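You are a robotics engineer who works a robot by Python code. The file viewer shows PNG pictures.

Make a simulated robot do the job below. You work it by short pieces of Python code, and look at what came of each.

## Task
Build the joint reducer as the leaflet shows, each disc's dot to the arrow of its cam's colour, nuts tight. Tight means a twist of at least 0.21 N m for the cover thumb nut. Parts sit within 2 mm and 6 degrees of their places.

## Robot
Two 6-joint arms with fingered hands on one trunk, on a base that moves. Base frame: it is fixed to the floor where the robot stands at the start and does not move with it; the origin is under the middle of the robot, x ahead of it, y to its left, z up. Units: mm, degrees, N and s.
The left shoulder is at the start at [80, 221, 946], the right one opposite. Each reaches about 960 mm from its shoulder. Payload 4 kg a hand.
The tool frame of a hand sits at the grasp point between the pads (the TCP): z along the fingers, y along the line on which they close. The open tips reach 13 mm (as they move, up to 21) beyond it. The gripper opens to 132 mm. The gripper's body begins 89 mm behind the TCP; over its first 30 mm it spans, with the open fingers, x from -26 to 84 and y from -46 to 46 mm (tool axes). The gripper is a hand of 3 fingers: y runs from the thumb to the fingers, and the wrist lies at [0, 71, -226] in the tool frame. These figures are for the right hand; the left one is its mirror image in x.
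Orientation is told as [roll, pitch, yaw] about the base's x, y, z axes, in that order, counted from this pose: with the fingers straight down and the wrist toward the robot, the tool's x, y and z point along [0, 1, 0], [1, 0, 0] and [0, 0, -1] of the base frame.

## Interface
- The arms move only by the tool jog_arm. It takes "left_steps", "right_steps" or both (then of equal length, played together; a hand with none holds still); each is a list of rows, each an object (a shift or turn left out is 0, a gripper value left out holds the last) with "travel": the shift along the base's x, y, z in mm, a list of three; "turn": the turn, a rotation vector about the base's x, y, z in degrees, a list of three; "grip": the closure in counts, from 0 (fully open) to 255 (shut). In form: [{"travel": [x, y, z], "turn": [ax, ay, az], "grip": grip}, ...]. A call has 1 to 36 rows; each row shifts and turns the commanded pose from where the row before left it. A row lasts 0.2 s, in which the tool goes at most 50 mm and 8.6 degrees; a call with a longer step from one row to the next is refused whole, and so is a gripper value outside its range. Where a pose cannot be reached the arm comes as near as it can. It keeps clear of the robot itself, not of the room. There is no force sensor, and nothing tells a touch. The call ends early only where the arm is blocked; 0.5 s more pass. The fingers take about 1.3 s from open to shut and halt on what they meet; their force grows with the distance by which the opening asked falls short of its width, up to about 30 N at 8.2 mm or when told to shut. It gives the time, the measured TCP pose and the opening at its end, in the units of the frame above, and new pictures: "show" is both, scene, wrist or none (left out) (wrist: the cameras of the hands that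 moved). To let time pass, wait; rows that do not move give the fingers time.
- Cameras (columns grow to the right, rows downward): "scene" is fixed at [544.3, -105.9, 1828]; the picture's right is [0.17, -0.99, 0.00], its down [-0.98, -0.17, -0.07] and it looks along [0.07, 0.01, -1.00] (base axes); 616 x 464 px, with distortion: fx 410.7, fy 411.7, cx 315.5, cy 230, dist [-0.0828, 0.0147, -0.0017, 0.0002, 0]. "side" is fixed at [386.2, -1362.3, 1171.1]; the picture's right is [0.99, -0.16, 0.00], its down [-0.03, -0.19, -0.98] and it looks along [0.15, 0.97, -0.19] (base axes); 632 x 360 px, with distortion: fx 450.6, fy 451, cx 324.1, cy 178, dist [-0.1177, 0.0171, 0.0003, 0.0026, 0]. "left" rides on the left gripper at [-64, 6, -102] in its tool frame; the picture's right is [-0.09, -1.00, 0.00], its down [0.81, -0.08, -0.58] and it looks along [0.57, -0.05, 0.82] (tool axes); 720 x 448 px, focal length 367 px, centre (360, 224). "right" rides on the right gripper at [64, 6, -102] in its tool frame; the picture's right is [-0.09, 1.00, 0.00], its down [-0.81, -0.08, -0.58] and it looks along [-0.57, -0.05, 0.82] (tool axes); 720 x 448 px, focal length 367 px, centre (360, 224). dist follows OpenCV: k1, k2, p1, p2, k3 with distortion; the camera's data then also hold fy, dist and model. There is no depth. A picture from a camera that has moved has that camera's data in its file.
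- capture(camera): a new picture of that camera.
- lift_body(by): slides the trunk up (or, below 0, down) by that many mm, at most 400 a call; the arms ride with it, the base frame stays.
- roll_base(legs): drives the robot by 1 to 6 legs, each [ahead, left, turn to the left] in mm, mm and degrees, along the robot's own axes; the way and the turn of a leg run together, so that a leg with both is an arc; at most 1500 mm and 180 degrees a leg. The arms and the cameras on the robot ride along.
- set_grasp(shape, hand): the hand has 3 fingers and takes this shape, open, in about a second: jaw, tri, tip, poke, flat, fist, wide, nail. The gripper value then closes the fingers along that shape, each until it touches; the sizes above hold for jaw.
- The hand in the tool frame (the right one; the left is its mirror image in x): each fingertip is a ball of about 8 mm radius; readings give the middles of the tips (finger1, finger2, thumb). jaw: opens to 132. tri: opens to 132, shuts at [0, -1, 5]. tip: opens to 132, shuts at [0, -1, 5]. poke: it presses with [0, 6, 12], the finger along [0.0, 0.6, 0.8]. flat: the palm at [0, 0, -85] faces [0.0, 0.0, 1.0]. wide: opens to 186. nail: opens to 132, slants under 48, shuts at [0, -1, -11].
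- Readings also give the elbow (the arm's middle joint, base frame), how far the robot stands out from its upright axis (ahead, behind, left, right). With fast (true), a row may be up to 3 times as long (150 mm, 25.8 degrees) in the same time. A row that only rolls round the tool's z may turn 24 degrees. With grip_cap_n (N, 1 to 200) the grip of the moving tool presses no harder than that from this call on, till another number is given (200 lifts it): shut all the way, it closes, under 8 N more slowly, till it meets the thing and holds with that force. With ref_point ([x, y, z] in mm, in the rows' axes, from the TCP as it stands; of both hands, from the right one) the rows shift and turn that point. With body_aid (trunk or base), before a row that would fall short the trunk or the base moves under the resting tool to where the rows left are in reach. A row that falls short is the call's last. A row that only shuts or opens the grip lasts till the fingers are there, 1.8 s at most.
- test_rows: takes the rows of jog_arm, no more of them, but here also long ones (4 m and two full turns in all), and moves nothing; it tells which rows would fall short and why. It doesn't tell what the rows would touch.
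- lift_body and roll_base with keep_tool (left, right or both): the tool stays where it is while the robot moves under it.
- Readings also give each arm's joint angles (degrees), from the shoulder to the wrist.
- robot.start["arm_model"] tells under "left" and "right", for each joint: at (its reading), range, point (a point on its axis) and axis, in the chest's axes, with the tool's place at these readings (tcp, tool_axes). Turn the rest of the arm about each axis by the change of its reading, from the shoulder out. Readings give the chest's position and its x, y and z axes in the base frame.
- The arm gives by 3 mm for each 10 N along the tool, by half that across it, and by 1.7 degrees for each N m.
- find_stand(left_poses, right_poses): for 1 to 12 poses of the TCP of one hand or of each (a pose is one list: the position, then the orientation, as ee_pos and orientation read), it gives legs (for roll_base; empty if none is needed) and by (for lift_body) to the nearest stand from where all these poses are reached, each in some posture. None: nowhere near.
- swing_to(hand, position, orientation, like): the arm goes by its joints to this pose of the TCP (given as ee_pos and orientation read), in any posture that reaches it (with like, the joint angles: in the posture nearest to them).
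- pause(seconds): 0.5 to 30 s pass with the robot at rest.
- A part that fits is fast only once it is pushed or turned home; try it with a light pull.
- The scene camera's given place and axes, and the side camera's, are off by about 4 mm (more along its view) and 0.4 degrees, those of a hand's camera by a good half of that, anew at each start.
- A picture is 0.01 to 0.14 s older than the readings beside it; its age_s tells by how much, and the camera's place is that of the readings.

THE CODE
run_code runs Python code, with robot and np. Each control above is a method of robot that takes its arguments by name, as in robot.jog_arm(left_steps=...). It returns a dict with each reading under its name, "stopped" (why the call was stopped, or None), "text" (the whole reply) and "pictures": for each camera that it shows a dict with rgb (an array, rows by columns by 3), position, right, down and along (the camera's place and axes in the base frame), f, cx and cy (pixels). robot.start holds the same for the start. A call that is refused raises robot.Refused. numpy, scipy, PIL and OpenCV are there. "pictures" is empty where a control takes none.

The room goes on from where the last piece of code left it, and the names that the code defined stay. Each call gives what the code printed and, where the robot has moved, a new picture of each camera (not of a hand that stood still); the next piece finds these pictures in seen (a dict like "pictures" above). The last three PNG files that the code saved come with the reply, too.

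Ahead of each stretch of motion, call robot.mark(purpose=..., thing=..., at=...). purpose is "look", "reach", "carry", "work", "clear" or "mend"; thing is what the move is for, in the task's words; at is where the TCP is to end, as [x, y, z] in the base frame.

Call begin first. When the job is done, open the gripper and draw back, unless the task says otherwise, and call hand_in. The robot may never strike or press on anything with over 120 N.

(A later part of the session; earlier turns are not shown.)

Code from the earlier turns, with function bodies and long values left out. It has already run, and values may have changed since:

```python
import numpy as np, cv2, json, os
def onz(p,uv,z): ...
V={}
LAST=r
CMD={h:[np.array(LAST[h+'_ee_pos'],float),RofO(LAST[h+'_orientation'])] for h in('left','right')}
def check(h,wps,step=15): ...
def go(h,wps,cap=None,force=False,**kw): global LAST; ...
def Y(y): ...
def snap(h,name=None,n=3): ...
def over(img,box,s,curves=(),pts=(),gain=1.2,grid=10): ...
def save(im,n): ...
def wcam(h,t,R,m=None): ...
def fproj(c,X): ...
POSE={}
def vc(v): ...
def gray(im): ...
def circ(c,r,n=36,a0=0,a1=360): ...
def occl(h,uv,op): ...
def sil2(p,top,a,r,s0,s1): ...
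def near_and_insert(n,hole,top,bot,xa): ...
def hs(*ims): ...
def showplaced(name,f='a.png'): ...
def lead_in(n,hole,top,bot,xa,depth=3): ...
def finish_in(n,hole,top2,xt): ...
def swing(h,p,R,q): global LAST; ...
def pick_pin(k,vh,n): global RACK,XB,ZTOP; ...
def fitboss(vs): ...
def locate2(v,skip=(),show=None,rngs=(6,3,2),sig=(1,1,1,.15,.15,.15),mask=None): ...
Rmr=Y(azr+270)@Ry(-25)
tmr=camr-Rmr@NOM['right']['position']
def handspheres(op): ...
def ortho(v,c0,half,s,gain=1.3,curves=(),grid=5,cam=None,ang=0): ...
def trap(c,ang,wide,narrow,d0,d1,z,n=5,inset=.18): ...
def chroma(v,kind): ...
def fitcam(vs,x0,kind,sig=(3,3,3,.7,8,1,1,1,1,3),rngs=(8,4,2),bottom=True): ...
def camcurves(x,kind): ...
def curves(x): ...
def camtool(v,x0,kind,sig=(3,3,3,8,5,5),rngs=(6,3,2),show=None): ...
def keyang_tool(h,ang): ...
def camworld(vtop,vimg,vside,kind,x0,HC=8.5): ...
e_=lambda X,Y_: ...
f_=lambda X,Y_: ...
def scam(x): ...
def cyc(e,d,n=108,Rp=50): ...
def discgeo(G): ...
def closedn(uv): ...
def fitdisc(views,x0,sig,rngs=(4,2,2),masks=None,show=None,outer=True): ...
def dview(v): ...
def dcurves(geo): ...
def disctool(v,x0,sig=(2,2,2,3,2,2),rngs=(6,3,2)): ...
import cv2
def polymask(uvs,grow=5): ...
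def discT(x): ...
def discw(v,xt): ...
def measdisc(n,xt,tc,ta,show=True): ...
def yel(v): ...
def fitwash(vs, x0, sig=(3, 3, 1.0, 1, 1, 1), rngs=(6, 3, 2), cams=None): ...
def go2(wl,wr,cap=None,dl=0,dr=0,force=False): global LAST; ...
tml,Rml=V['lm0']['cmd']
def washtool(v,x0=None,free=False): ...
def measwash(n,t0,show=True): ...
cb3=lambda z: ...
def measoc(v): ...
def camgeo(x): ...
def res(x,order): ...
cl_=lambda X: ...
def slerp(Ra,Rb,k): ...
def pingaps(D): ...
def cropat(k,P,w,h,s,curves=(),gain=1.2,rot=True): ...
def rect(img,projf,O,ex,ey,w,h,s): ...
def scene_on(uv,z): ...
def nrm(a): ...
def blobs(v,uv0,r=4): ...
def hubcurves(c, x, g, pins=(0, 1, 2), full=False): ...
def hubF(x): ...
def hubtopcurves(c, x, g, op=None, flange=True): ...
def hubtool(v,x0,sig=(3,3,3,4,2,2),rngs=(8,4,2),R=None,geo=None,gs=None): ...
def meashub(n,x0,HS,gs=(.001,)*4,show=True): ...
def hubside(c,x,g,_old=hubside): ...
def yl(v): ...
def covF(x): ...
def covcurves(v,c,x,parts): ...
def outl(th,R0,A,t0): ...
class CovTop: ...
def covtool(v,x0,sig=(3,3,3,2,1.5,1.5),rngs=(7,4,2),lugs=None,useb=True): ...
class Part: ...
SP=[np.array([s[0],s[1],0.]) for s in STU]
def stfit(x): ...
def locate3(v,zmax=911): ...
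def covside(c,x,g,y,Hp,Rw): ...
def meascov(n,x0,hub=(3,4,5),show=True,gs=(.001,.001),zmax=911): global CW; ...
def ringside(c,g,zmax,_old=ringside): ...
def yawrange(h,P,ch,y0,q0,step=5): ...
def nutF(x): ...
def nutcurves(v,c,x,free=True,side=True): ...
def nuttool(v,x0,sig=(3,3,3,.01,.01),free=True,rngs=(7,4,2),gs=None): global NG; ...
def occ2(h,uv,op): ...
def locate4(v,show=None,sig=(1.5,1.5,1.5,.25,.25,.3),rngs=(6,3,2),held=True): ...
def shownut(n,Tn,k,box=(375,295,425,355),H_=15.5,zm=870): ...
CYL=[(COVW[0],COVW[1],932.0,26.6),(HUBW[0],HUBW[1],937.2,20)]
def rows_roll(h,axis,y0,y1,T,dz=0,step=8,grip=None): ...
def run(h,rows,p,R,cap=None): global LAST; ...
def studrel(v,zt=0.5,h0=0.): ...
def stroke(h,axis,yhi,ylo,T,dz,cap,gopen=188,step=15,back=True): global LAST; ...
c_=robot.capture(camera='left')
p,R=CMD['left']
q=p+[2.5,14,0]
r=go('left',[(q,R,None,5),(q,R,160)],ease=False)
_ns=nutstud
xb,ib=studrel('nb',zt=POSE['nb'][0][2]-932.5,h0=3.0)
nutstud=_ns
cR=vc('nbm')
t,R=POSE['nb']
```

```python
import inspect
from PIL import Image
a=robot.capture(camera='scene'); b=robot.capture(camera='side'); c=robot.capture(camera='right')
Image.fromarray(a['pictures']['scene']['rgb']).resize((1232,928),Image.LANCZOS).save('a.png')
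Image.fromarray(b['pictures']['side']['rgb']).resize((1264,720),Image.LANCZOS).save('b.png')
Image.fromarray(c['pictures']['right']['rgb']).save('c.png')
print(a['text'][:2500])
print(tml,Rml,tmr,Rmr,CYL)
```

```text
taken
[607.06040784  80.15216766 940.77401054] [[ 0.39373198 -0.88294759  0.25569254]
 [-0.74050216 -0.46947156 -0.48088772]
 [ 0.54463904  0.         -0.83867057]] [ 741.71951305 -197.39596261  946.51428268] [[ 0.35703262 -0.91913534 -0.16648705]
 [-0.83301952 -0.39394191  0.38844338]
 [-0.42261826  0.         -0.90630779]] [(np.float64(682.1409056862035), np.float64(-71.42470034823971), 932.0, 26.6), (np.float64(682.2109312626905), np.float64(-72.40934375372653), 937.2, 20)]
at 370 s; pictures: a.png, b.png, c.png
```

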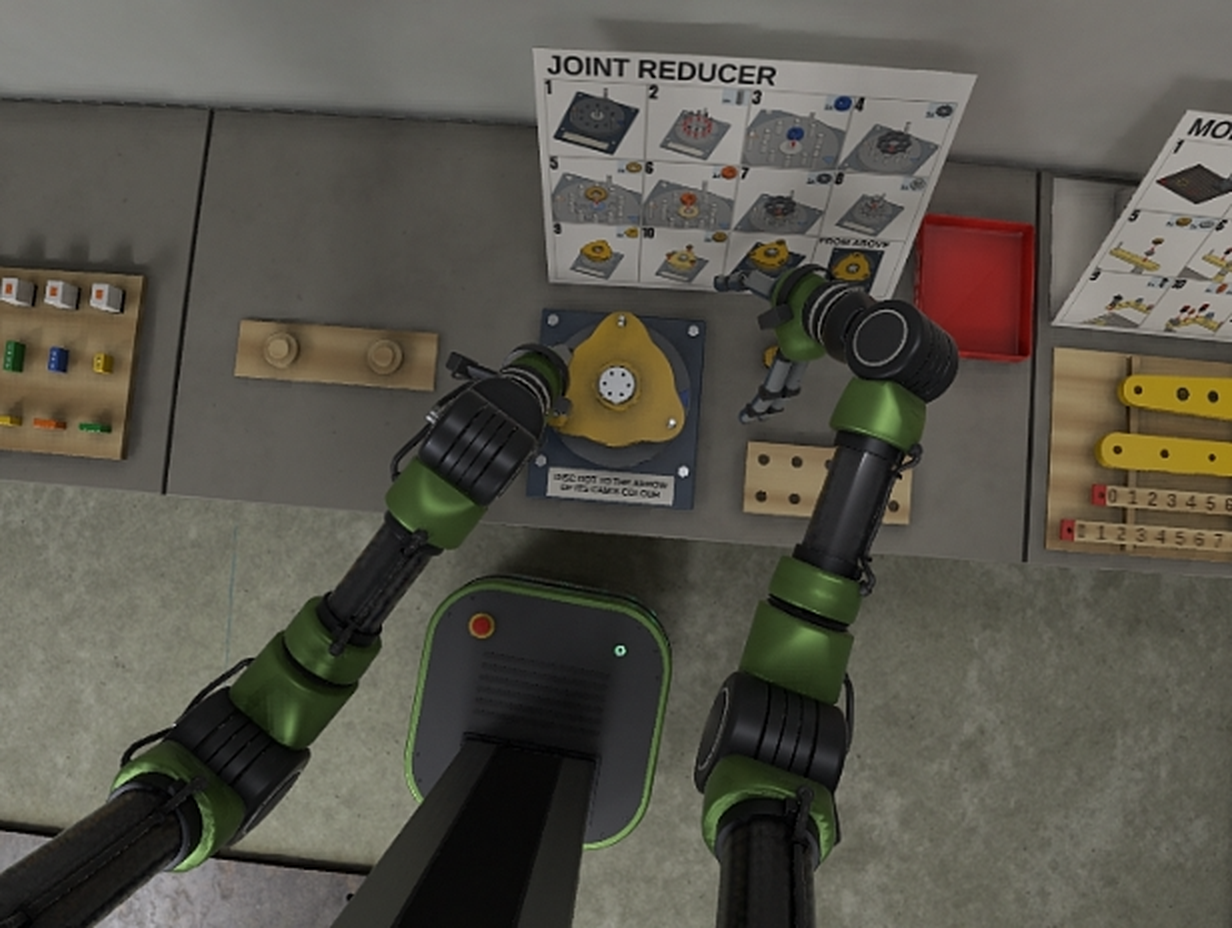

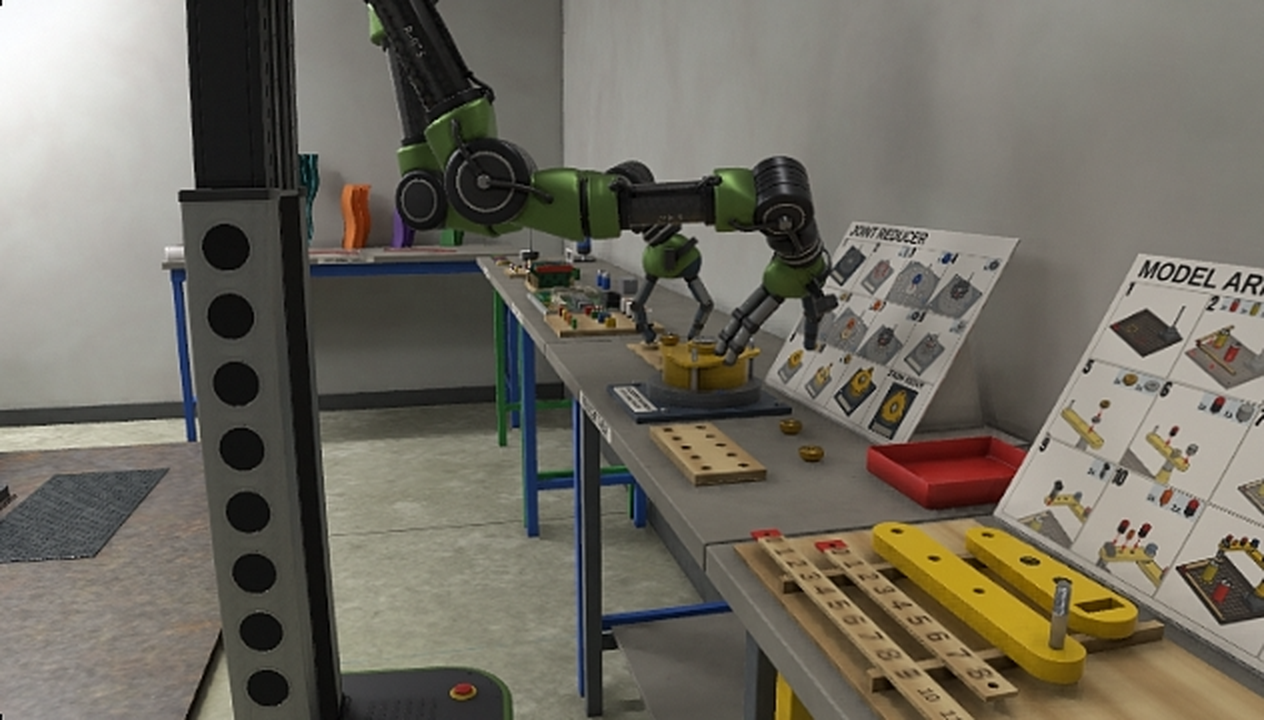

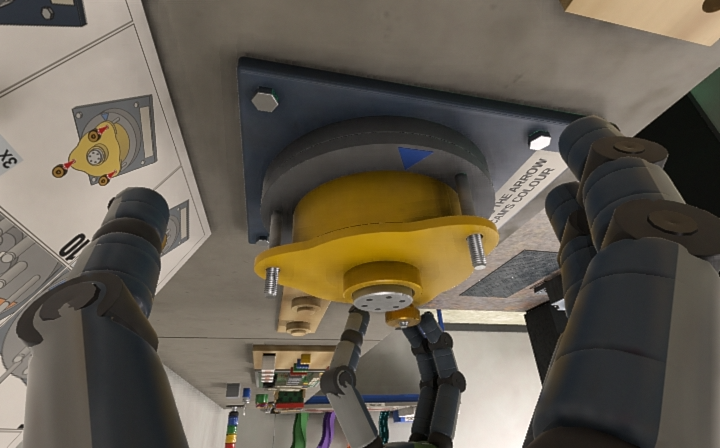

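```python
sc=a['pictures']['scene']; sd=b['pictures']['side']
def rayd(p,uv):
    K=np.array([[p['f'],0,p['cx']],[0,p['fy'],p['cy']],[0,0,1]]); n=cv2.undistortPoints(np.array(uv,float).reshape(-1,1,2),K,np.array(p['dist'])).reshape(-1,2)
    d=n[:,:1]*p['right']+n[:,1:]*p['down']+p['along']; return d/np.linalg.norm(d,axis=1)[:,None]
def tri2(u1,u2):
    d1=rayd(sc,[u1])[0]; d2=rayd(sd,[u2])[0]; o1=sc['position']; o2=sd['position']
    s=np.linalg.lstsq(np.c_[d1,-d2],o2-o1,rcond=None)[0]; return ((o1+s[0]*d1+o2+s[1]*d2)/2).round(), np.linalg.norm(o1+s[0]*d1-o2-s[1]*d2).round(1)
print('TR',tri2((977/2,73/2),(1020/2,239/2)),'TL',tri2((534/2,47/2),(852/2,222/2)),'BR',tri2((893/2,297/2),(903/2,443/2)))
d=rayd(sc,[(548/2,283/2)])[0]; print('BL',sc['position']+d*(840-1828)/d[2])
print(check('left',[((646.3,1.2,964),None,160),(tml,Rml,0)]))
for yw in (270,280,290,295):
    print(yw,check('right',[((758.8,-252.5,925),Y(yw),170),((758.8,-252.5,882),Y(yw),170),((758.8,-252.5,855),Y(yw),170),((758.8,-245,968),Y(yw),170),((756,-65,968),Y(305),170),((756,-65,933),Y(305),170),((756,-65,933),Y(210),170)]))
```

```text
TR (array([1008., -356., 1107.]), np.float64(0.8)) TL (array([ 954.,   57., 1110.]), np.float64(5.3)) BR (array([ 860., -373.,  861.]), np.float64(2.4))
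BL [811.16744751  43.57605354 840.        ]
(np.float64(5.8), np.float64(0.0), array([ -13.,  -16.,  111.,   -9.,  -46., -123.]))
270 (np.float64(7.8), np.float64(0.0), array([-14.,  17.,  78.,  12., -57., 161.]))
280 (np.float64(7.3), np.float64(0.0), array([-14.,  17.,  78.,  12., -57., 161.]))
290 (np.float64(3.8), np.float64(0.0), array([-14.,  17.,  78.,  12., -57., 161.]))
295 (np.float64(1.6), np.float64(0.0), array([-14.,  17.,  78.,  12., -57., 161.]))
at 370 s; pictures: none, as the robot has not moved
```

```python
NUTS={1:932.3}
robot.mark(purpose='clear',thing='thumb nut',at=[float(x) for x in tml])
go('left',[((646.3,1.2,966),None,160,20),((625,45,964),slerp(CMD['left'][1],Rml,.55) if True else None,60),(tml,Rml,0)])
robot.mark(purpose='reach',thing='thumb nut',at=[758.8,-252.5,855.5])
YA=280
pA=np.r_[np.array([758.8,-252.5])-(Y(YA)@[0,1.4,0])[:2]+[.5,0],882]
go('right',[((pA[0],pA[1],915),Y(YA),170),(pA,Y(YA),170,20)])
snap('right','nA0'); snap('left','nA0m')
x,im=nuttool('nA0',np.r_[Y(YA)@[0,1.4,27.5],0,0]); save(im,'b.png')
```

```text
left t 372.4 stopped None pos [603.1, 81.8, 941.6] ori [32.9, -0.1, -152.1] d [-4.   1.6  0.8] [ 0.04  0.14 -0.1 ] open 131.2 tips [[-11.4, 74.9, 5.8], [12.2, 73.5, 5.0], [-0.2, -75.1, 3.8]]
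right t 375.4 stopped None pos [759.2, -251.9, 882.3] ori [0.1, 0.1, -80.2] d [ 0.1 -0.8  0.3] [ 0.12 -0.08 -0.2 ] open 44.5 tips [[12.4, 29.6, 4.3], [-12.3, 30.8, 5.3], [-0.4, -30.7, 4.3]]
nA0 nut [  1.14   0.44 -25.39   0.    -0.    14.     5.01  14.45   9.89] 70 63 tool [ 1.2  -0.24 25.39]
at 375 s; pictures: scene, right, left, side, b.png
```

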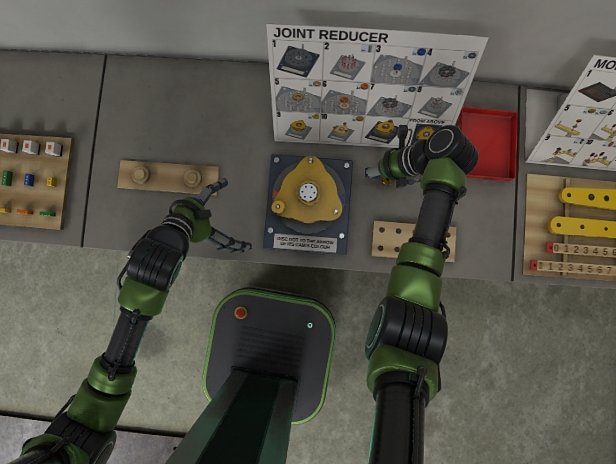

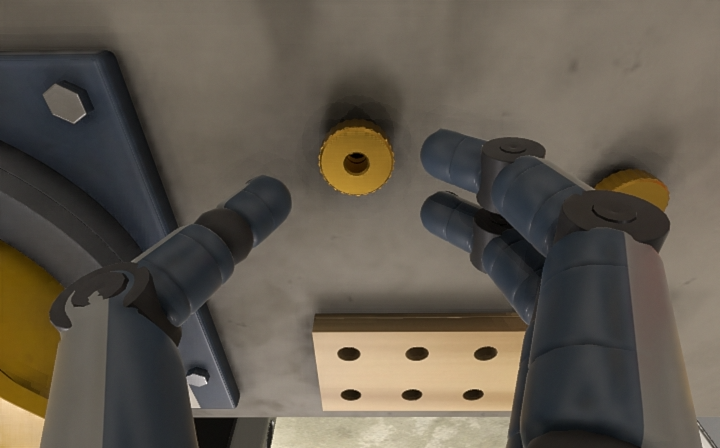

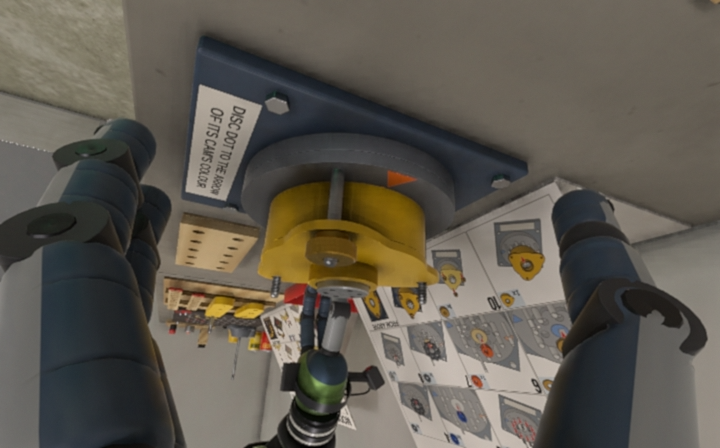

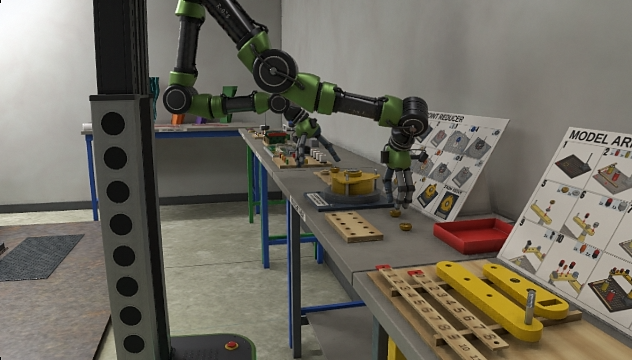

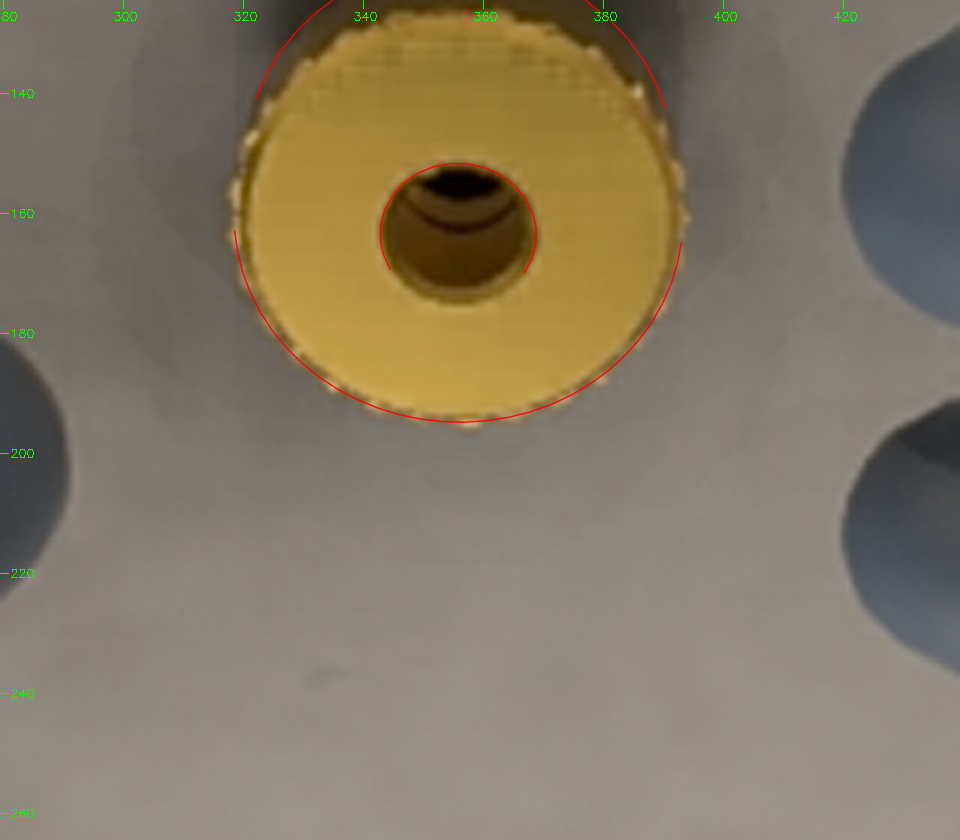

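```python
x,im=nuttool('nA0',np.r_[Y(YA)@[0,-.3,27.0],0,0],sig=(3,3,.01,.01,.01),gs=[.001,.3,.4,1.]); save(over(V['nA0']['rgb'],(290,100,425,215),7,[q[0] for q in nutcurves('nA0',wcam('right',np.zeros(3),Y(YA)),x)],gain=1.3,grid=20),'b.png')
xA=x
```

```text
nA0 nut [  0.08   0.35 -27.     0.     0.    14.     5.14  14.42   6.47] 70 56 tool [ 0.15 -0.33 27.  ]
at 375 s; pictures: b.png
```

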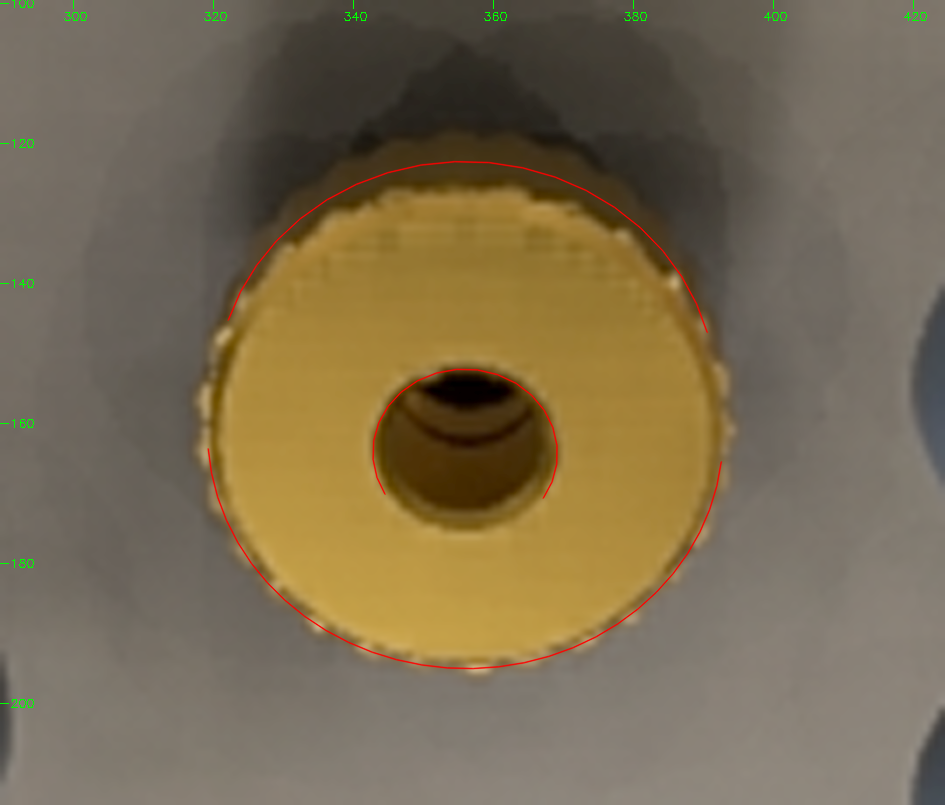

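```python
p=CMD['right'][0]+Y(YA)@[0.15,-1.7,26.0]
go('right',[(p,Y(YA),170,14)])
snap('right','nA1'); x,im=nuttool('nA1',np.r_[Y(YA)@[0,1.4,1.0],0,0],sig=(3,3,1.5,.01,.01)); 
T=Y(YA).T@x[:3]
if abs(T[0])<2 and abs(T[1]-1.4)<2 and -2<T[2]<4:
    go('right',[(p,Y(YA),255)],cap=10); snap('right','nA2'); x2,im2=nuttool('nA2',x,sig=(2,2,1.5,.01,.01),free=False); save(hs(im,im2),'b.png')
else: save(im,'b.png')
```

```text
right t 376.3 stopped None pos [757.6, -249.8, 856.1] ori [0.0, 0.1, -80.2] d [-1.3 -0.4  0.1] [ 0.1   0.02 -0.2 ] open 44.5 tips [[12.4, 29.6, 4.3], [-12.3, 30.8, 5.3], [-0.4, -30.7, 4.3]]
nA1 nut [ 1.61 -1.41  0.31  0.    0.   14.    5.01 14.45  9.89] 70 52 tool [ 1.34  1.67 -0.31]
right t 377.9 stopped None pos [757.5, -249.8, 856.2] ori [0.0, 0.1, -80.2] d [-1.4 -0.4  0.2] [ 0.1   0.02 -0.2 ] open 22.7 tips [[11.6, 18.1, 5.0], [-13.2, 18.4, 5.1], [-0.3, -20.3, 2.5]]
nA2 nut [ 2.06 -0.42  2.31  0.    0.   14.    5.01 14.45  9.89] 50 46 tool [ 1.96  0.77 -2.31]
at 378 s; pictures: scene, right, side, b.png
```

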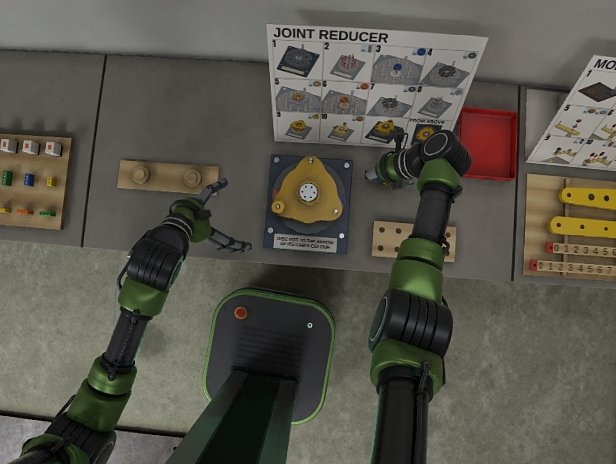

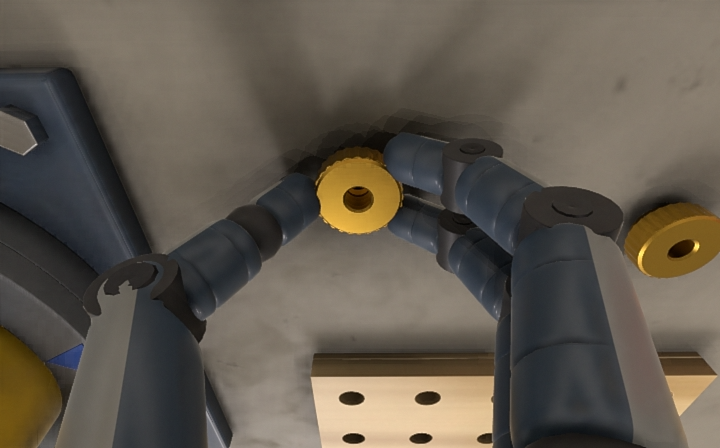

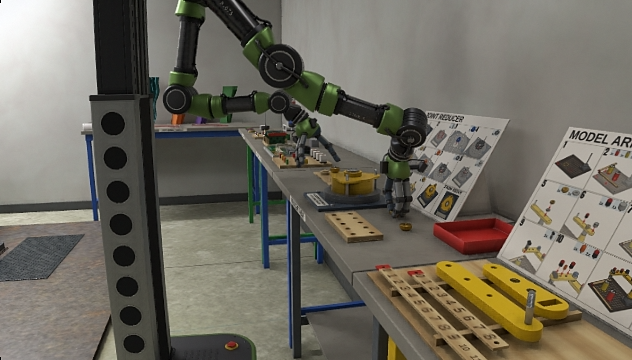

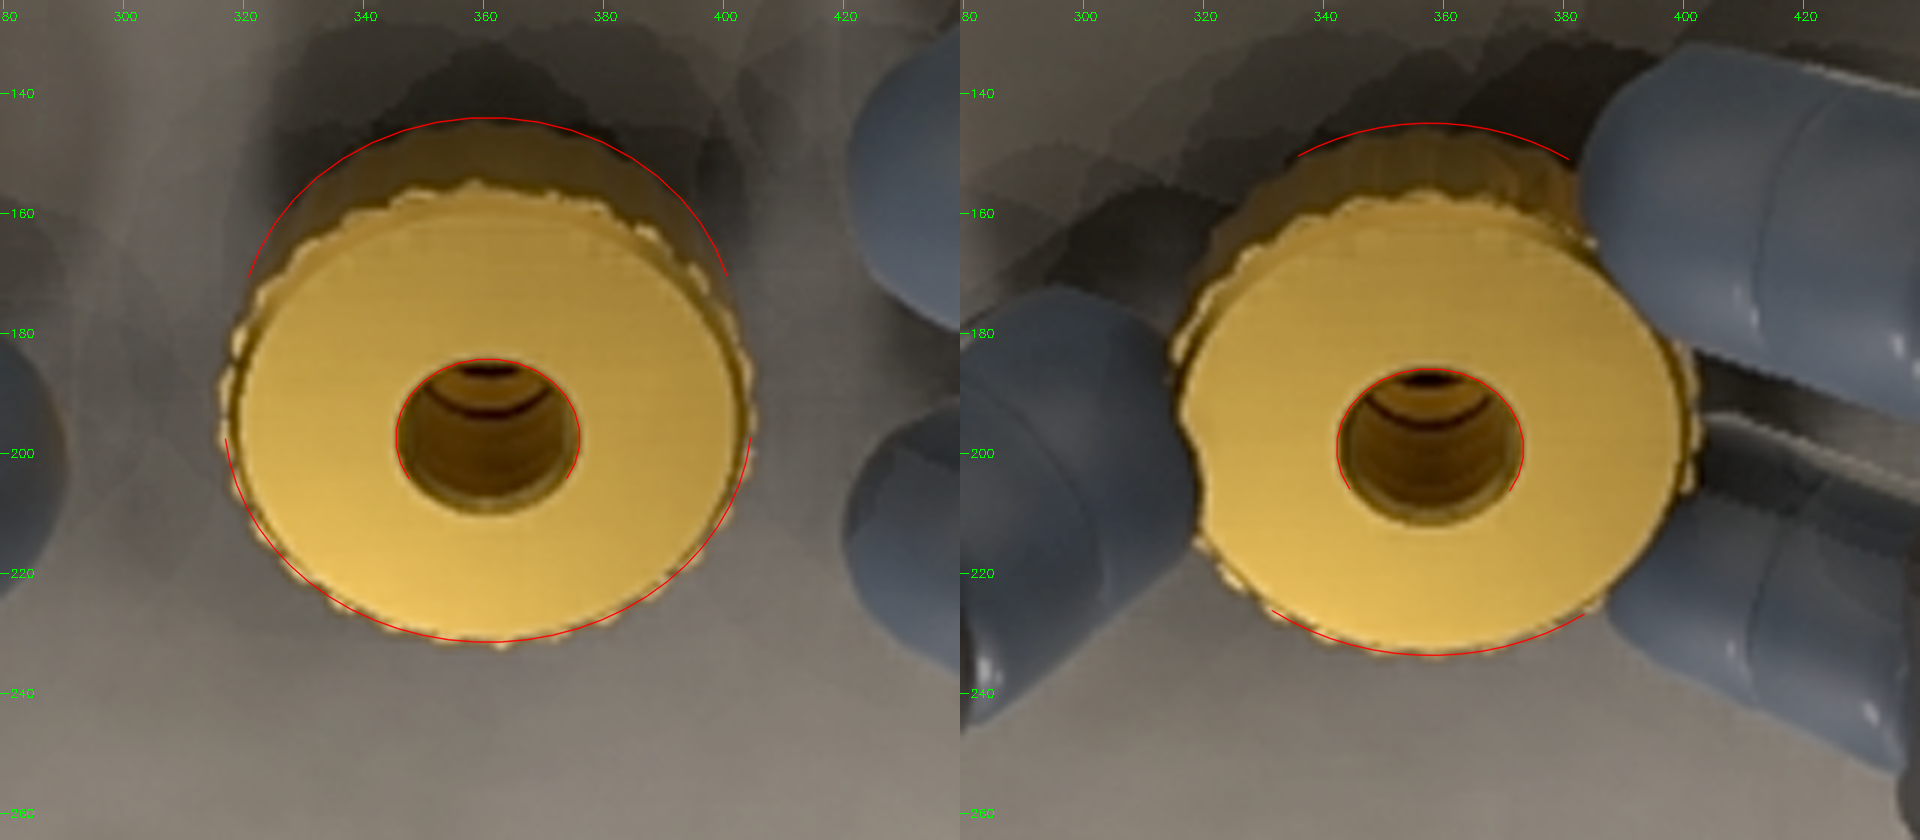

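```python
TnA=np.array([-0.3,0.8,1.0]); YS=305
robot.mark(purpose='carry',thing='thumb nut',at=[756.1,-65.1,936.5])
p=CMD['right'][0]; ph=np.r_[SP[0][:2]-(Y(YS)@TnA)[:2]+[1.0,0.5],955.0]
go('right',[(p+[0,0,16],Y(YA),255,10),((p[0],-238,935),Y(284),255),((p[0],-195,968),Y(290),255),((ph[0],ph[1],968),Y(YS),255),(ph,Y(YS),255,7)])
snap('right','nA3'); snap('left','nA3m')
locate4('nA3',show='a.png'); locate4('nA3m',held=False,sig=(4,4,4,.4,.4,.4),show='b.png')
t,R=POSE['nA3']; print('nut top - stud tip',(t+R@TnA-SP[0]-[0,0,935.5]).round(2))
```

```text
right t 380.7 stopped None pos [759.3, -63.4, 954.2] ori [0.0, 0.2, -54.9] d [ 2.4  0.3 -0.8] [0.16 0.11 0.1 ] open 0.1 tips [[12.9, 2.7, 3.7], [-11.7, 2.2, 5.3], [0.7, -4.9, 3.5]]
nA3 dpose [-0.17 -0.44 -0.04  0.34  0.05  0.07] 212 156 vs cmd [ 1.95 -0.91 -0.47]
nA3m dpose [-1.2  -1.21 -0.47 -0.53 -0.01  0.43] 302 181 vs cmd [-4.94  1.85  0.8 ]
nut top - stud tip [ 2.95 -0.4  18.02]
at 381 s; pictures: scene, right, side, a.png, b.png
```

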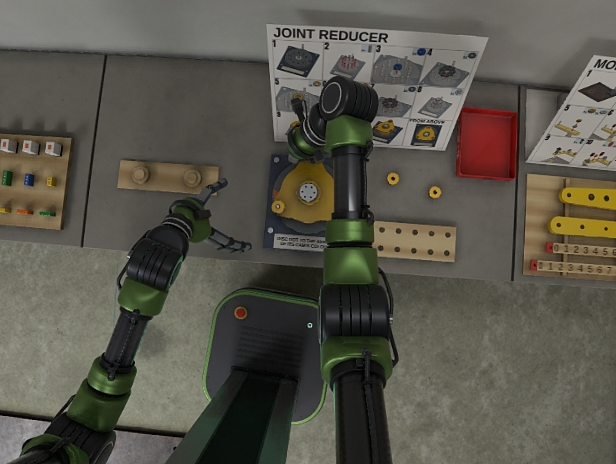

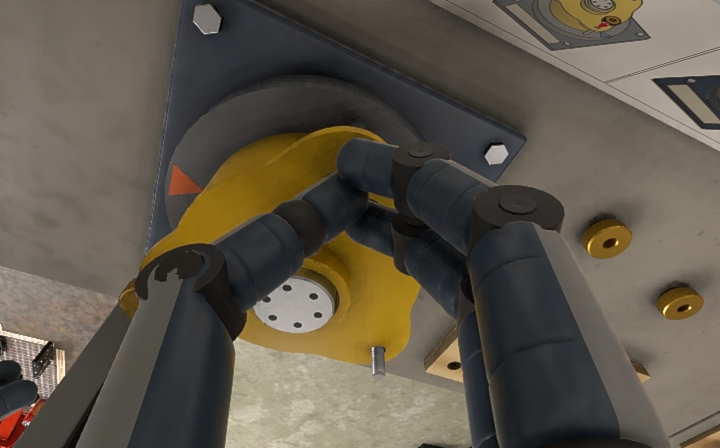

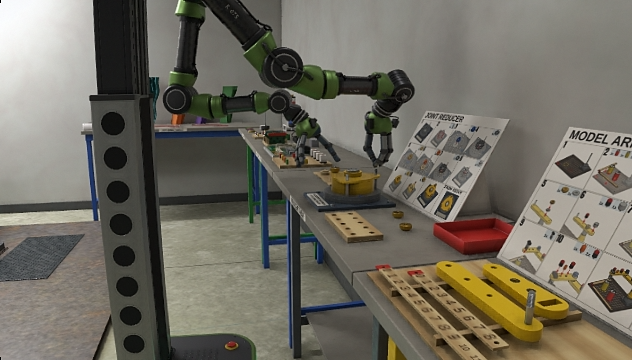

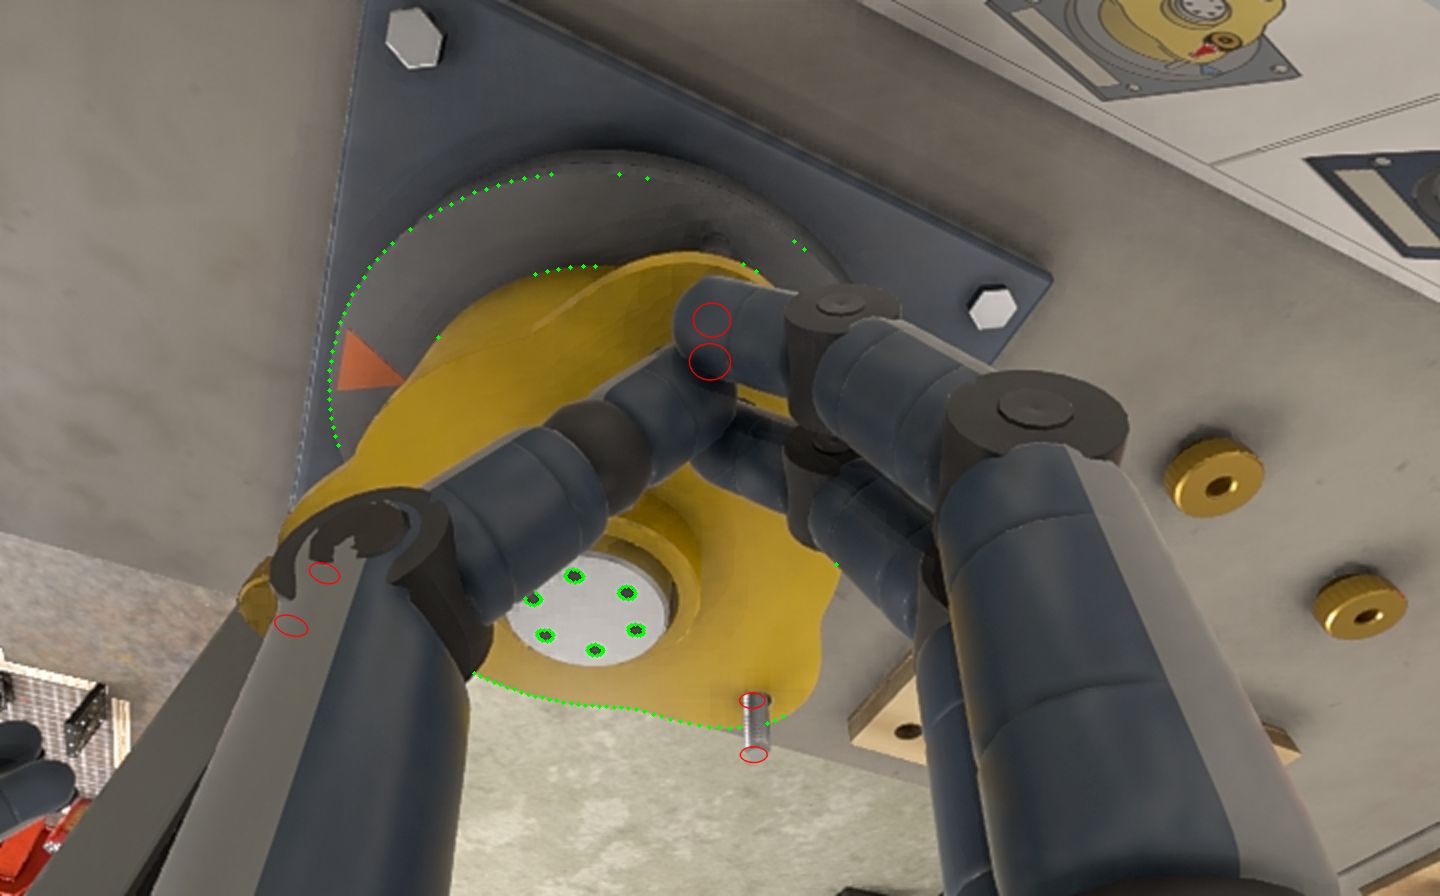

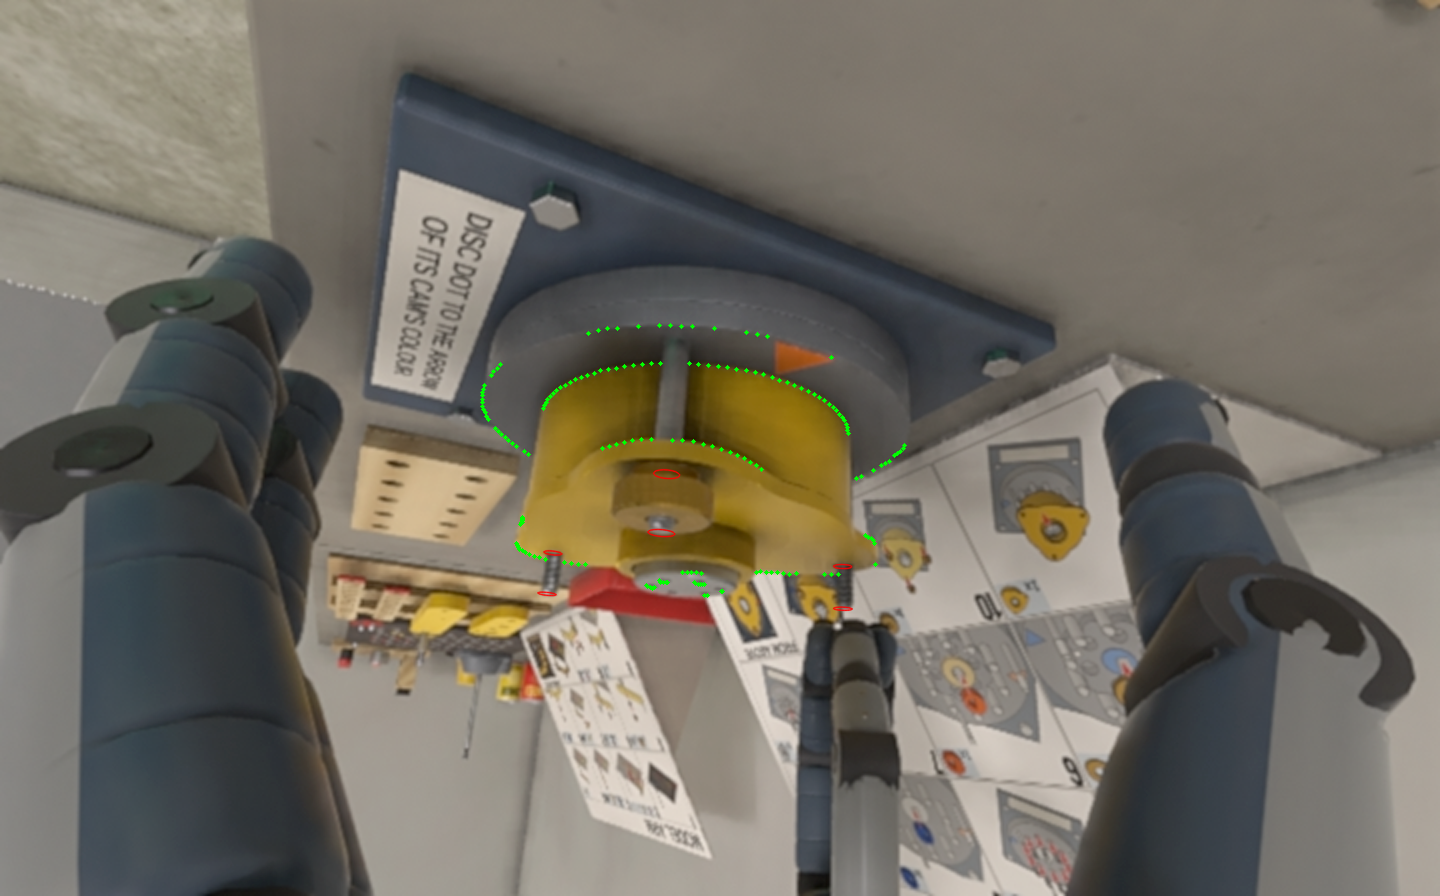

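```python
ks=list(V.keys()); i0=[i for i,k in enumerate(ks) if k.startswith('n')]
for k in ks[-75:]:
    v=V[k]; h=v['hand']; print(k,h,v['rd']['time_s'],v['rd'][h+'_ee_pos'],v['rd'][h+'_orientation'][2],v['rd'][h+'_opening'],v['rd'][h+'_fingertips'])
c=vc('nA3'); print(onz(c,np.array([[1219/2,484/2],[1365/2,616/2]]),854.5))
```

```text
8, 4.9], [12.3, 50.7, 4.1], [-0.4, -50.8, 4.1]]
e3h left 242.6 [682.8, -65.5, 920.8] -144.2 84.2 [[-11.4, 49.8, 4.9], [12.3, 50.7, 4.1], [-0.4, -50.8, 4.1]]
e3m right 242.6 [743.3, -198.7, 945.7] -156.7 130.0 [[11.9, 73.4, 4.6], [-11.6, 74.1, 4.4], [-0.4, -74.6, 4.2]]
e4h left 243.3 [680.2, -66.4, 917.9] -144.2 84.2 [[-11.4, 49.8, 4.9], [12.3, 50.7, 4.1], [-0.4, -50.8, 4.1]]
e4m right 243.3 [744.0, -198.1, 946.5] -156.7 130.0 [[11.9, 73.4, 4.6], [-11.6, 74.1, 4.4], [-0.4, -74.6, 4.2]]
e5h left 244.4 [680.2, -66.7, 918.0] -144.2 99.6 [[-12.1, 57.4, 4.8], [11.8, 58.1, 5.2], [0.2, -59.4, 4.0]]
e5m right 244.4 [743.9, -198.1, 946.6] -156.7 130.0 [[11.9, 73.4, 4.6], [-11.6, 74.1, 4.4], [-0.4, -74.6, 4.2]]
e6h left 247.8 [735.9, -118.0, 917.4] -144.2 16.4 [[-12.5, 16.6, 4.3], [12.8, 16.8, 5.4], [0.1, -16.2, 4.0]]
e6m right 247.8 [743.6, -198.1, 946.7] -156.7 130.0 [[11.9, 73.4, 4.6], [-11.6, 74.1, 4.4], [-0.4, -74.6, 4.2]]
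e7h left 249.6 [736.1, -118.3, 917.5] -144.2 0.1 [[-11.9, 6.8, 3.0], [11.8, 3.8, 4.2], [0.1, -2.0, 2.6]]
e8h left 251.2 [730.8, -111.3, 918.2] -144.2 0.1 [[-11.5, 5.5, 3.2], [12.1, 4.1, 4.1], [0.1, -2.0, 2.6]]
e8m right 251.2 [743.5, -198.3, 946.6] -156.7 130.0 [[11.9, 73.4, 4.6], [-11.6, 74.1, 4.4], [-0.4, -74.6, 4.2]]
h0 left 254.5 [556.8, 149.9, 925.9] -97.8 59.5 [[-12.0, 36.6, 5.0], [11.4, 38.0, 5.2], [0.1, -39.1, 4.0]]
h0m right 254.5 [743.8, -197.9, 946.7] -156.7 130.0 [[11.9, 73.4, 4.6], [-11.6, 74.1, 4.4], [-0.4, -74.6, 4.2]]
h1 left 255.8 [555.3, 146.3, 888.7] -97.9 50.9 [[-11.9, 33.8, 6.3], [12.4, 33.3, 5.8], [-0.4, -35.2, 2.9]]
h2 left 257.4 [559.0, 147.3, 888.2] -97.8 33.6 [[-11.7, 24.2, 4.8], [12.2, 25.2, 4.6], [-0.4, -24.3, 3.4]]
h3 left 258.9 [558.2, 146.5, 902.9] -97.9 33.8 [[-11.7, 24.2, 4.8], [11.9, 24.0, 4.9], [0.3, -24.7, 3.4]]
h3m right 258.9 [743.6, -197.7, 946.7] -156.7 130.0 [[11.9, 73.4, 4.6], [-11.6, 74.1, 4.4], [-0.4, -74.6, 4.2]]
h4 left 262.6 [682.7, -69.7, 949.3] -129.1 33.8 [[-11.7, 24.2, 4.8], [11.9, 24.0, 4.9], [0.3, -24.7, 3.4]]
h4m right 262.6 [743.7, -198.5, 946.5] -156.7 130.0 [[11.9, 73.4, 4.6], [-11.6, 74.1, 4.4], [-0.4, -74.6, 4.2]]
h5 left 264.1 [683.0, -70.0, 934.8] -129.1 33.8 [[-11.7, 24.2, 4.8], [11.9, 24.0, 4.9], [0.3, -24.7, 3.4]]
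h5m right 264.1 [743.6, -198.4, 946.5] -156.7 130.0 [[11.9, 73.4, 4.6], [-11.6, 74.1, 4.4], [-0.4, -74.6, 4.2]]
h6 left 265.6 [682.2, -70.8, 926.8] -129.1 33.7 [[-11.7, 24.2, 4.8], [11.9, 24.0, 4.9], [0.0, -24.9, 3.8]]
h6m right 265.6 [743.6, -198.4, 946.5] -156.7 130.0 [[11.9, 73.4, 4.6], [-11.6, 74.1, 4.4], [-0.4, -74.6, 4.2]]
h7 left 266.6 [682.4, -70.1, 924.9] -129.1 33.8 [[-11.7, 24.2, 4.8], [11.9, 24.0, 4.9], [0.0, -24.9, 3.8]]
h7m right 266.6 [741.6, -198.0, 946.2] -156.7 130.0 [[11.9, 73.4, 4.6], [-11.6, 74.1, 4.4], [-0.4, -74.6, 4.2]]
h8 left 267.6 [682.4, -70.1, 923.9] -129.1 51.9 [[-12.5, 32.9, 4.2], [12.2, 34.0, 5.1], [0.3, -35.6, 4.3]]
h8m right 267.6 [741.9, -198.0, 946.1] -156.7 130.0 [[11.9, 73.4, 4.6], [-11.6, 74.1, 4.4], [-0.4, -74.6, 4.2]]
c0 left 271.0 [846.3, 252.9, 928.3] -145.0 69.3 [[-11.5, 43.1, 4.0], [11.7, 42.9, 4.9], [0.0, -43.8, 3.6]]
c0m right 271.0 [742.9, -198.0, 948.1] -156.7 130.0 [[11.9, 73.4, 4.6], [-11.6, 74.1, 4.4], [-0.4, -74.6, 4.2]]
c1 left 272.1 [848.3, 251.2, 897.4] -145.0 64.3 [[-12.5, 40.0, 5.2], [12.8, 39.4, 5.0], [-0.1, -41.3, 3.8]]
c2 left 272.9 [849.2, 252.9, 897.2] -145.0 48.7 [[-11.9, 30.9, 4.1], [11.4, 32.6, 4.7], [-0.2, -30.8, 2.3]]
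c3 left 274.6 [848.6, 252.1, 910.1] -145.1 47.2 [[-12.4, 31.1, 5.0], [12.0, 31.8, 5.0], [-0.2, -30.8, 2.3]]
c4 left 280.4 [684.3, -70.5, 967.2] -165.1 47.0 [[-12.4, 31.1, 5.0], [12.0, 31.8, 5.0], [-0.2, -30.8, 2.3]]
c4m right 280.4 [743.4, -198.3, 946.5] -156.7 130.0 [[11.9, 73.4, 4.6], [-11.6, 74.1, 4.4], [-0.4, -74.6, 4.2]]
_c right 271.0 [742.9, -198.0, 948.1] -156.7 130.0 [[11.9, 73.4, 4.6], [-11.6, 74.1, 4.4], [-0.4, -74.6, 4.2]]
c5 left 281.6 [684.1, -70.3, 958.7] -165.1 47.0 [[-12.4, 31.1, 5.0], [12.0, 31.8, 5.0], [-0.2, -30.8, 2.3]]
c5m right 281.6 [743.4, -198.3, 946.6] -156.7 130.0 [[11.9, 73.4, 4.6], [-11.6, 74.1, 4.4], [-0.4, -74.6, 4.2]]
c6 left 282.9 [683.8, -69.0, 953.2] -165.0 47.2 [[-12.4, 31.1, 5.0], [12.0, 31.8, 5.0], [-0.2, -30.8, 2.3]]
c6m right 282.9 [743.4, -198.4, 946.5] -156.7 130.0 [[11.9, 73.4, 4.6], [-11.6, 74.1, 4.4], [-0.4, -74.6, 4.2]]
c7 left 284.9 [683.4, -70.7, 934.0] -165.0 47.4 [[-12.4, 31.1, 5.0], [12.0, 31.8, 5.0], [-0.2, -30.8, 2.3]]
c7m right 284.9 [743.0, -198.3, 946.7] -156.7 130.0 [[11.9, 73.4, 4.6], [-11.6, 74.1, 4.4], [-0.4, -74.6, 4.2]]
c8 left 285.8 [683.8, -70.8, 935.1] -165.2 59.0 [[-12.2, 36.2, 5.1], [12.2, 39.2, 5.4], [-0.3, -37.8, 3.9]]
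c8m right 285.8 [743.1, -198.1, 946.7] -156.7 130.0 [[11.9, 73.4, 4.6], [-11.6, 74.1, 4.4], [-0.4, -74.6, 4.2]]
n0 left 288.5 [779.5, 84.4, 880.9] -142.1 44.4 [[-12.0, 30.1, 4.6], [11.6, 29.6, 4.9], [0.8, -31.9, 3.8]]
n0m right 288.5 [743.4, -198.0, 946.6] -156.7 130.0 [[11.9, 73.4, 4.6], [-11.6, 74.1, 4.4], [-0.4, -74.6, 4.2]]
n1 left 289.7 [779.7, 82.2, 856.8] -142.1 41.4 [[-12.1, 28.9, 5.7], [11.8, 28.8, 5.6], [0.0, -30.3, 4.7]]
n1m right 289.7 [743.3, -198.0, 946.8] -156.7 130.0 [[11.9, 73.4, 4.6], [-11.6, 74.1, 4.4], [-0.4, -74.6, 4.2]]
n2 left 291.3 [779.5, 83.4, 854.8] -142.1 23.8 [[-12.3, 17.8, 5.1], [13.0, 20.5, 5.0], [-0.1, -19.6, 2.5]]
n3 left 292.8 [777.7, 84.4, 876.1] -142.1 22.4 [[-12.2, 17.1, 4.8], [13.0, 20.5, 5.0], [-0.1, -19.6, 2.5]]
n3m right 292.8 [743.3, -198.0, 946.7] -156.7 130.0 [[11.9, 73.4, 4.6], [-11.6, 74.1, 4.4], [-0.4, -74.6, 4.2]]
n4 left 295.8 [638.1, -7.2, 956.5] -104.0 22.2 [[-12.2, 17.1, 4.8], [13.0, 20.5, 5.0], [-0.1, -19.6, 2.5]]
n4m right 295.8 [743.3, -198.2, 946.6] -156.7 130.0 [[11.9, 73.4, 4.6], [-11.6, 74.1, 4.4], [-0.4, -74.6, 4.2]]
n5 left 296.9 [636.4, -8.3, 952.6] -104.1 22.2 [[-12.2, 17.1, 4.8], [13.0, 20.5, 5.0], [-0.1, -19.6, 2.5]]
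n5m right 296.9 [743.3, -198.3, 946.7] -156.7 130.0 [[11.9, 73.4, 4.6], [-11.6, 74.1, 4.4], [-0.4, -74.6, 4.2]]
n6 left 297.8 [636.9, -8.8, 947.8] -104.1 22.2 [[-12.2, 17.1, 4.8], [13.0, 20.5, 5.0], [0.1, -18.3, 2.6]]
n6m right 297.8 [743.3, -198.4, 946.6] -156.7 130.0 [[11.9, 73.4, 4.6], [-11.6, 74.1, 4.4], [-0.4, -74.6, 4.2]]
n7 left 299.5 [637.2, -9.1, 940.9] -104.1 22.2 [[-12.2, 17.1, 4.8], [13.0, 20.5, 5.0], [0.1, -18.3, 2.6]]
n7m right 299.5 [743.3, -198.5, 946.6] -156.7 130.0 [[11.9, 73.4, 4.6], [-11.6, 74.1, 4.4], [-0.4, -74.6, 4.2]]
n8 left 300.9 [638.6, -8.7, 936.1] -104.1 22.2 [[-12.2, 17.1, 4.8], [13.0, 20.5, 5.0], [0.1, -18.3, 2.6]]
n8m right 300.9 [743.0, -198.5, 946.7] -156.7 130.0 [[11.9, 73.4, 4.6], [-11.6, 74.1, 4.4], [-0.4, -74.6, 4.2]]
n9 left 304.2 [641.6, -9.7, 937.8] 166.0 22.1 [[-12.7, 16.4, 5.4], [11.2, 19.0, 3.5], [0.1, -18.6, 4.4]]
n9m right 304.2 [743.2, -197.9, 946.9] -156.7 130.0 [[11.9, 73.4, 4.6], [-11.6, 74.1, 4.4], [-0.4, -74.6, 4.2]]
na left 364.1 [646.1, 8.5, 931.4] 165.2 18.3 [[-12.1, 3.9, 2.0], [12.2, 20.3, 4.7], [0.1, -15.7, 2.4]]
nam right 353.7 [743.5, -198.3, 943.9] -156.7 130.0 [[11.9, 73.4, 4.6], [-11.6, 74.1, 4.4], [-0.4, -74.6, 4.2]]
nb left 369.7 [643.9, 4.1, 933.0] 164.0 48.9 [[-11.6, 31.7, 4.9], [12.4, 32.6, 4.8], [-0.4, -34.3, 4.1]]
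nbm right 369.7 [743.3, -197.8, 945.9] -156.6 130.0 [[11.9, 73.4, 4.6], [-11.6, 74.1, 4.4], [-0.4, -74.6, 4.2]]
nA0 right 375.4 [759.2, -251.9, 882.3] -80.2 44.5 [[12.4, 29.6, 4.3], [-12.3, 30.8, 5.3], [-0.4, -30.7, 4.3]]
nA0m left 375.4 [603.1, 81.8, 941.6] -152.1 131.2 [[-11.4, 74.9, 5.8], [12.2, 73.5, 5.0], [-0.2, -75.1, 3.8]]
nA1 right 376.3 [757.6, -249.8, 856.1] -80.2 44.5 [[12.4, 29.6, 4.3], [-12.3, 30.8, 5.3], [-0.4, -30.7, 4.3]]
nA2 right 377.9 [757.5, -249.8, 856.2] -80.2 22.7 [[11.6, 18.1, 5.0], [-13.2, 18.4, 5.1], [-0.3, -20.3, 2.5]]
nA3 right 380.7 [759.3, -63.4, 954.2] -54.9 0.1 [[12.9, 2.7, 3.7], [-11.7, 2.2, 5.3], [0.7, -4.9, 3.5]]
nA3m left 380.7 [602.9, 83.3, 942.0] -152.1 131.2 [[-11.4, 74.9, 5.8], [12.2, 73.5, 5.0], [-0.2, -75.1, 3.8]]
[[ 764.09095174 -261.82638816  854.5       ]
 [ 748.4007081  -366.78871994  854.5       ]]
at 381 s; pictures: none, as the robot has not moved
```

```python
s=robot.capture(camera='scene')['pictures']['scene']; im=s['rgb'].astype(float)
def cen(u,v,r=12):
    sub=im[v-r:v+r+1,u-r:u+r+1]; w=np.clip((sub[...,0]+sub[...,1])/2-sub[...,2]-25,0,30); yy,xx=np.mgrid[-r:r+1,-r:r+1]
    m=cv2.morphologyEx((w>10).astype(np.uint8),cv2.MORPH_CLOSE,np.ones((5,5),np.uint8)); return np.array([u+(xx*m).sum()/m.sum(),v+(yy*m).sum()/m.sum()])
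for nm,u in(('A',(393,178)),('B',(435,192))):
    d=rayd(s,[cen(*u)])[0]; print(nm,cen(*u),(s['position']+d*(852-1828)/d[2]).round(1))
save(over(V['nA3']['rgb'],(570,200,715,335),7,[],gain=1.3,grid=20),'b.png')
```

```text
A [392.5        178.09090909] [ 768.1 -256.   852. ]
B [434.54814815 191.9037037 ] [ 752.5 -361.9  852. ]
at 381 s; pictures: b.png
```

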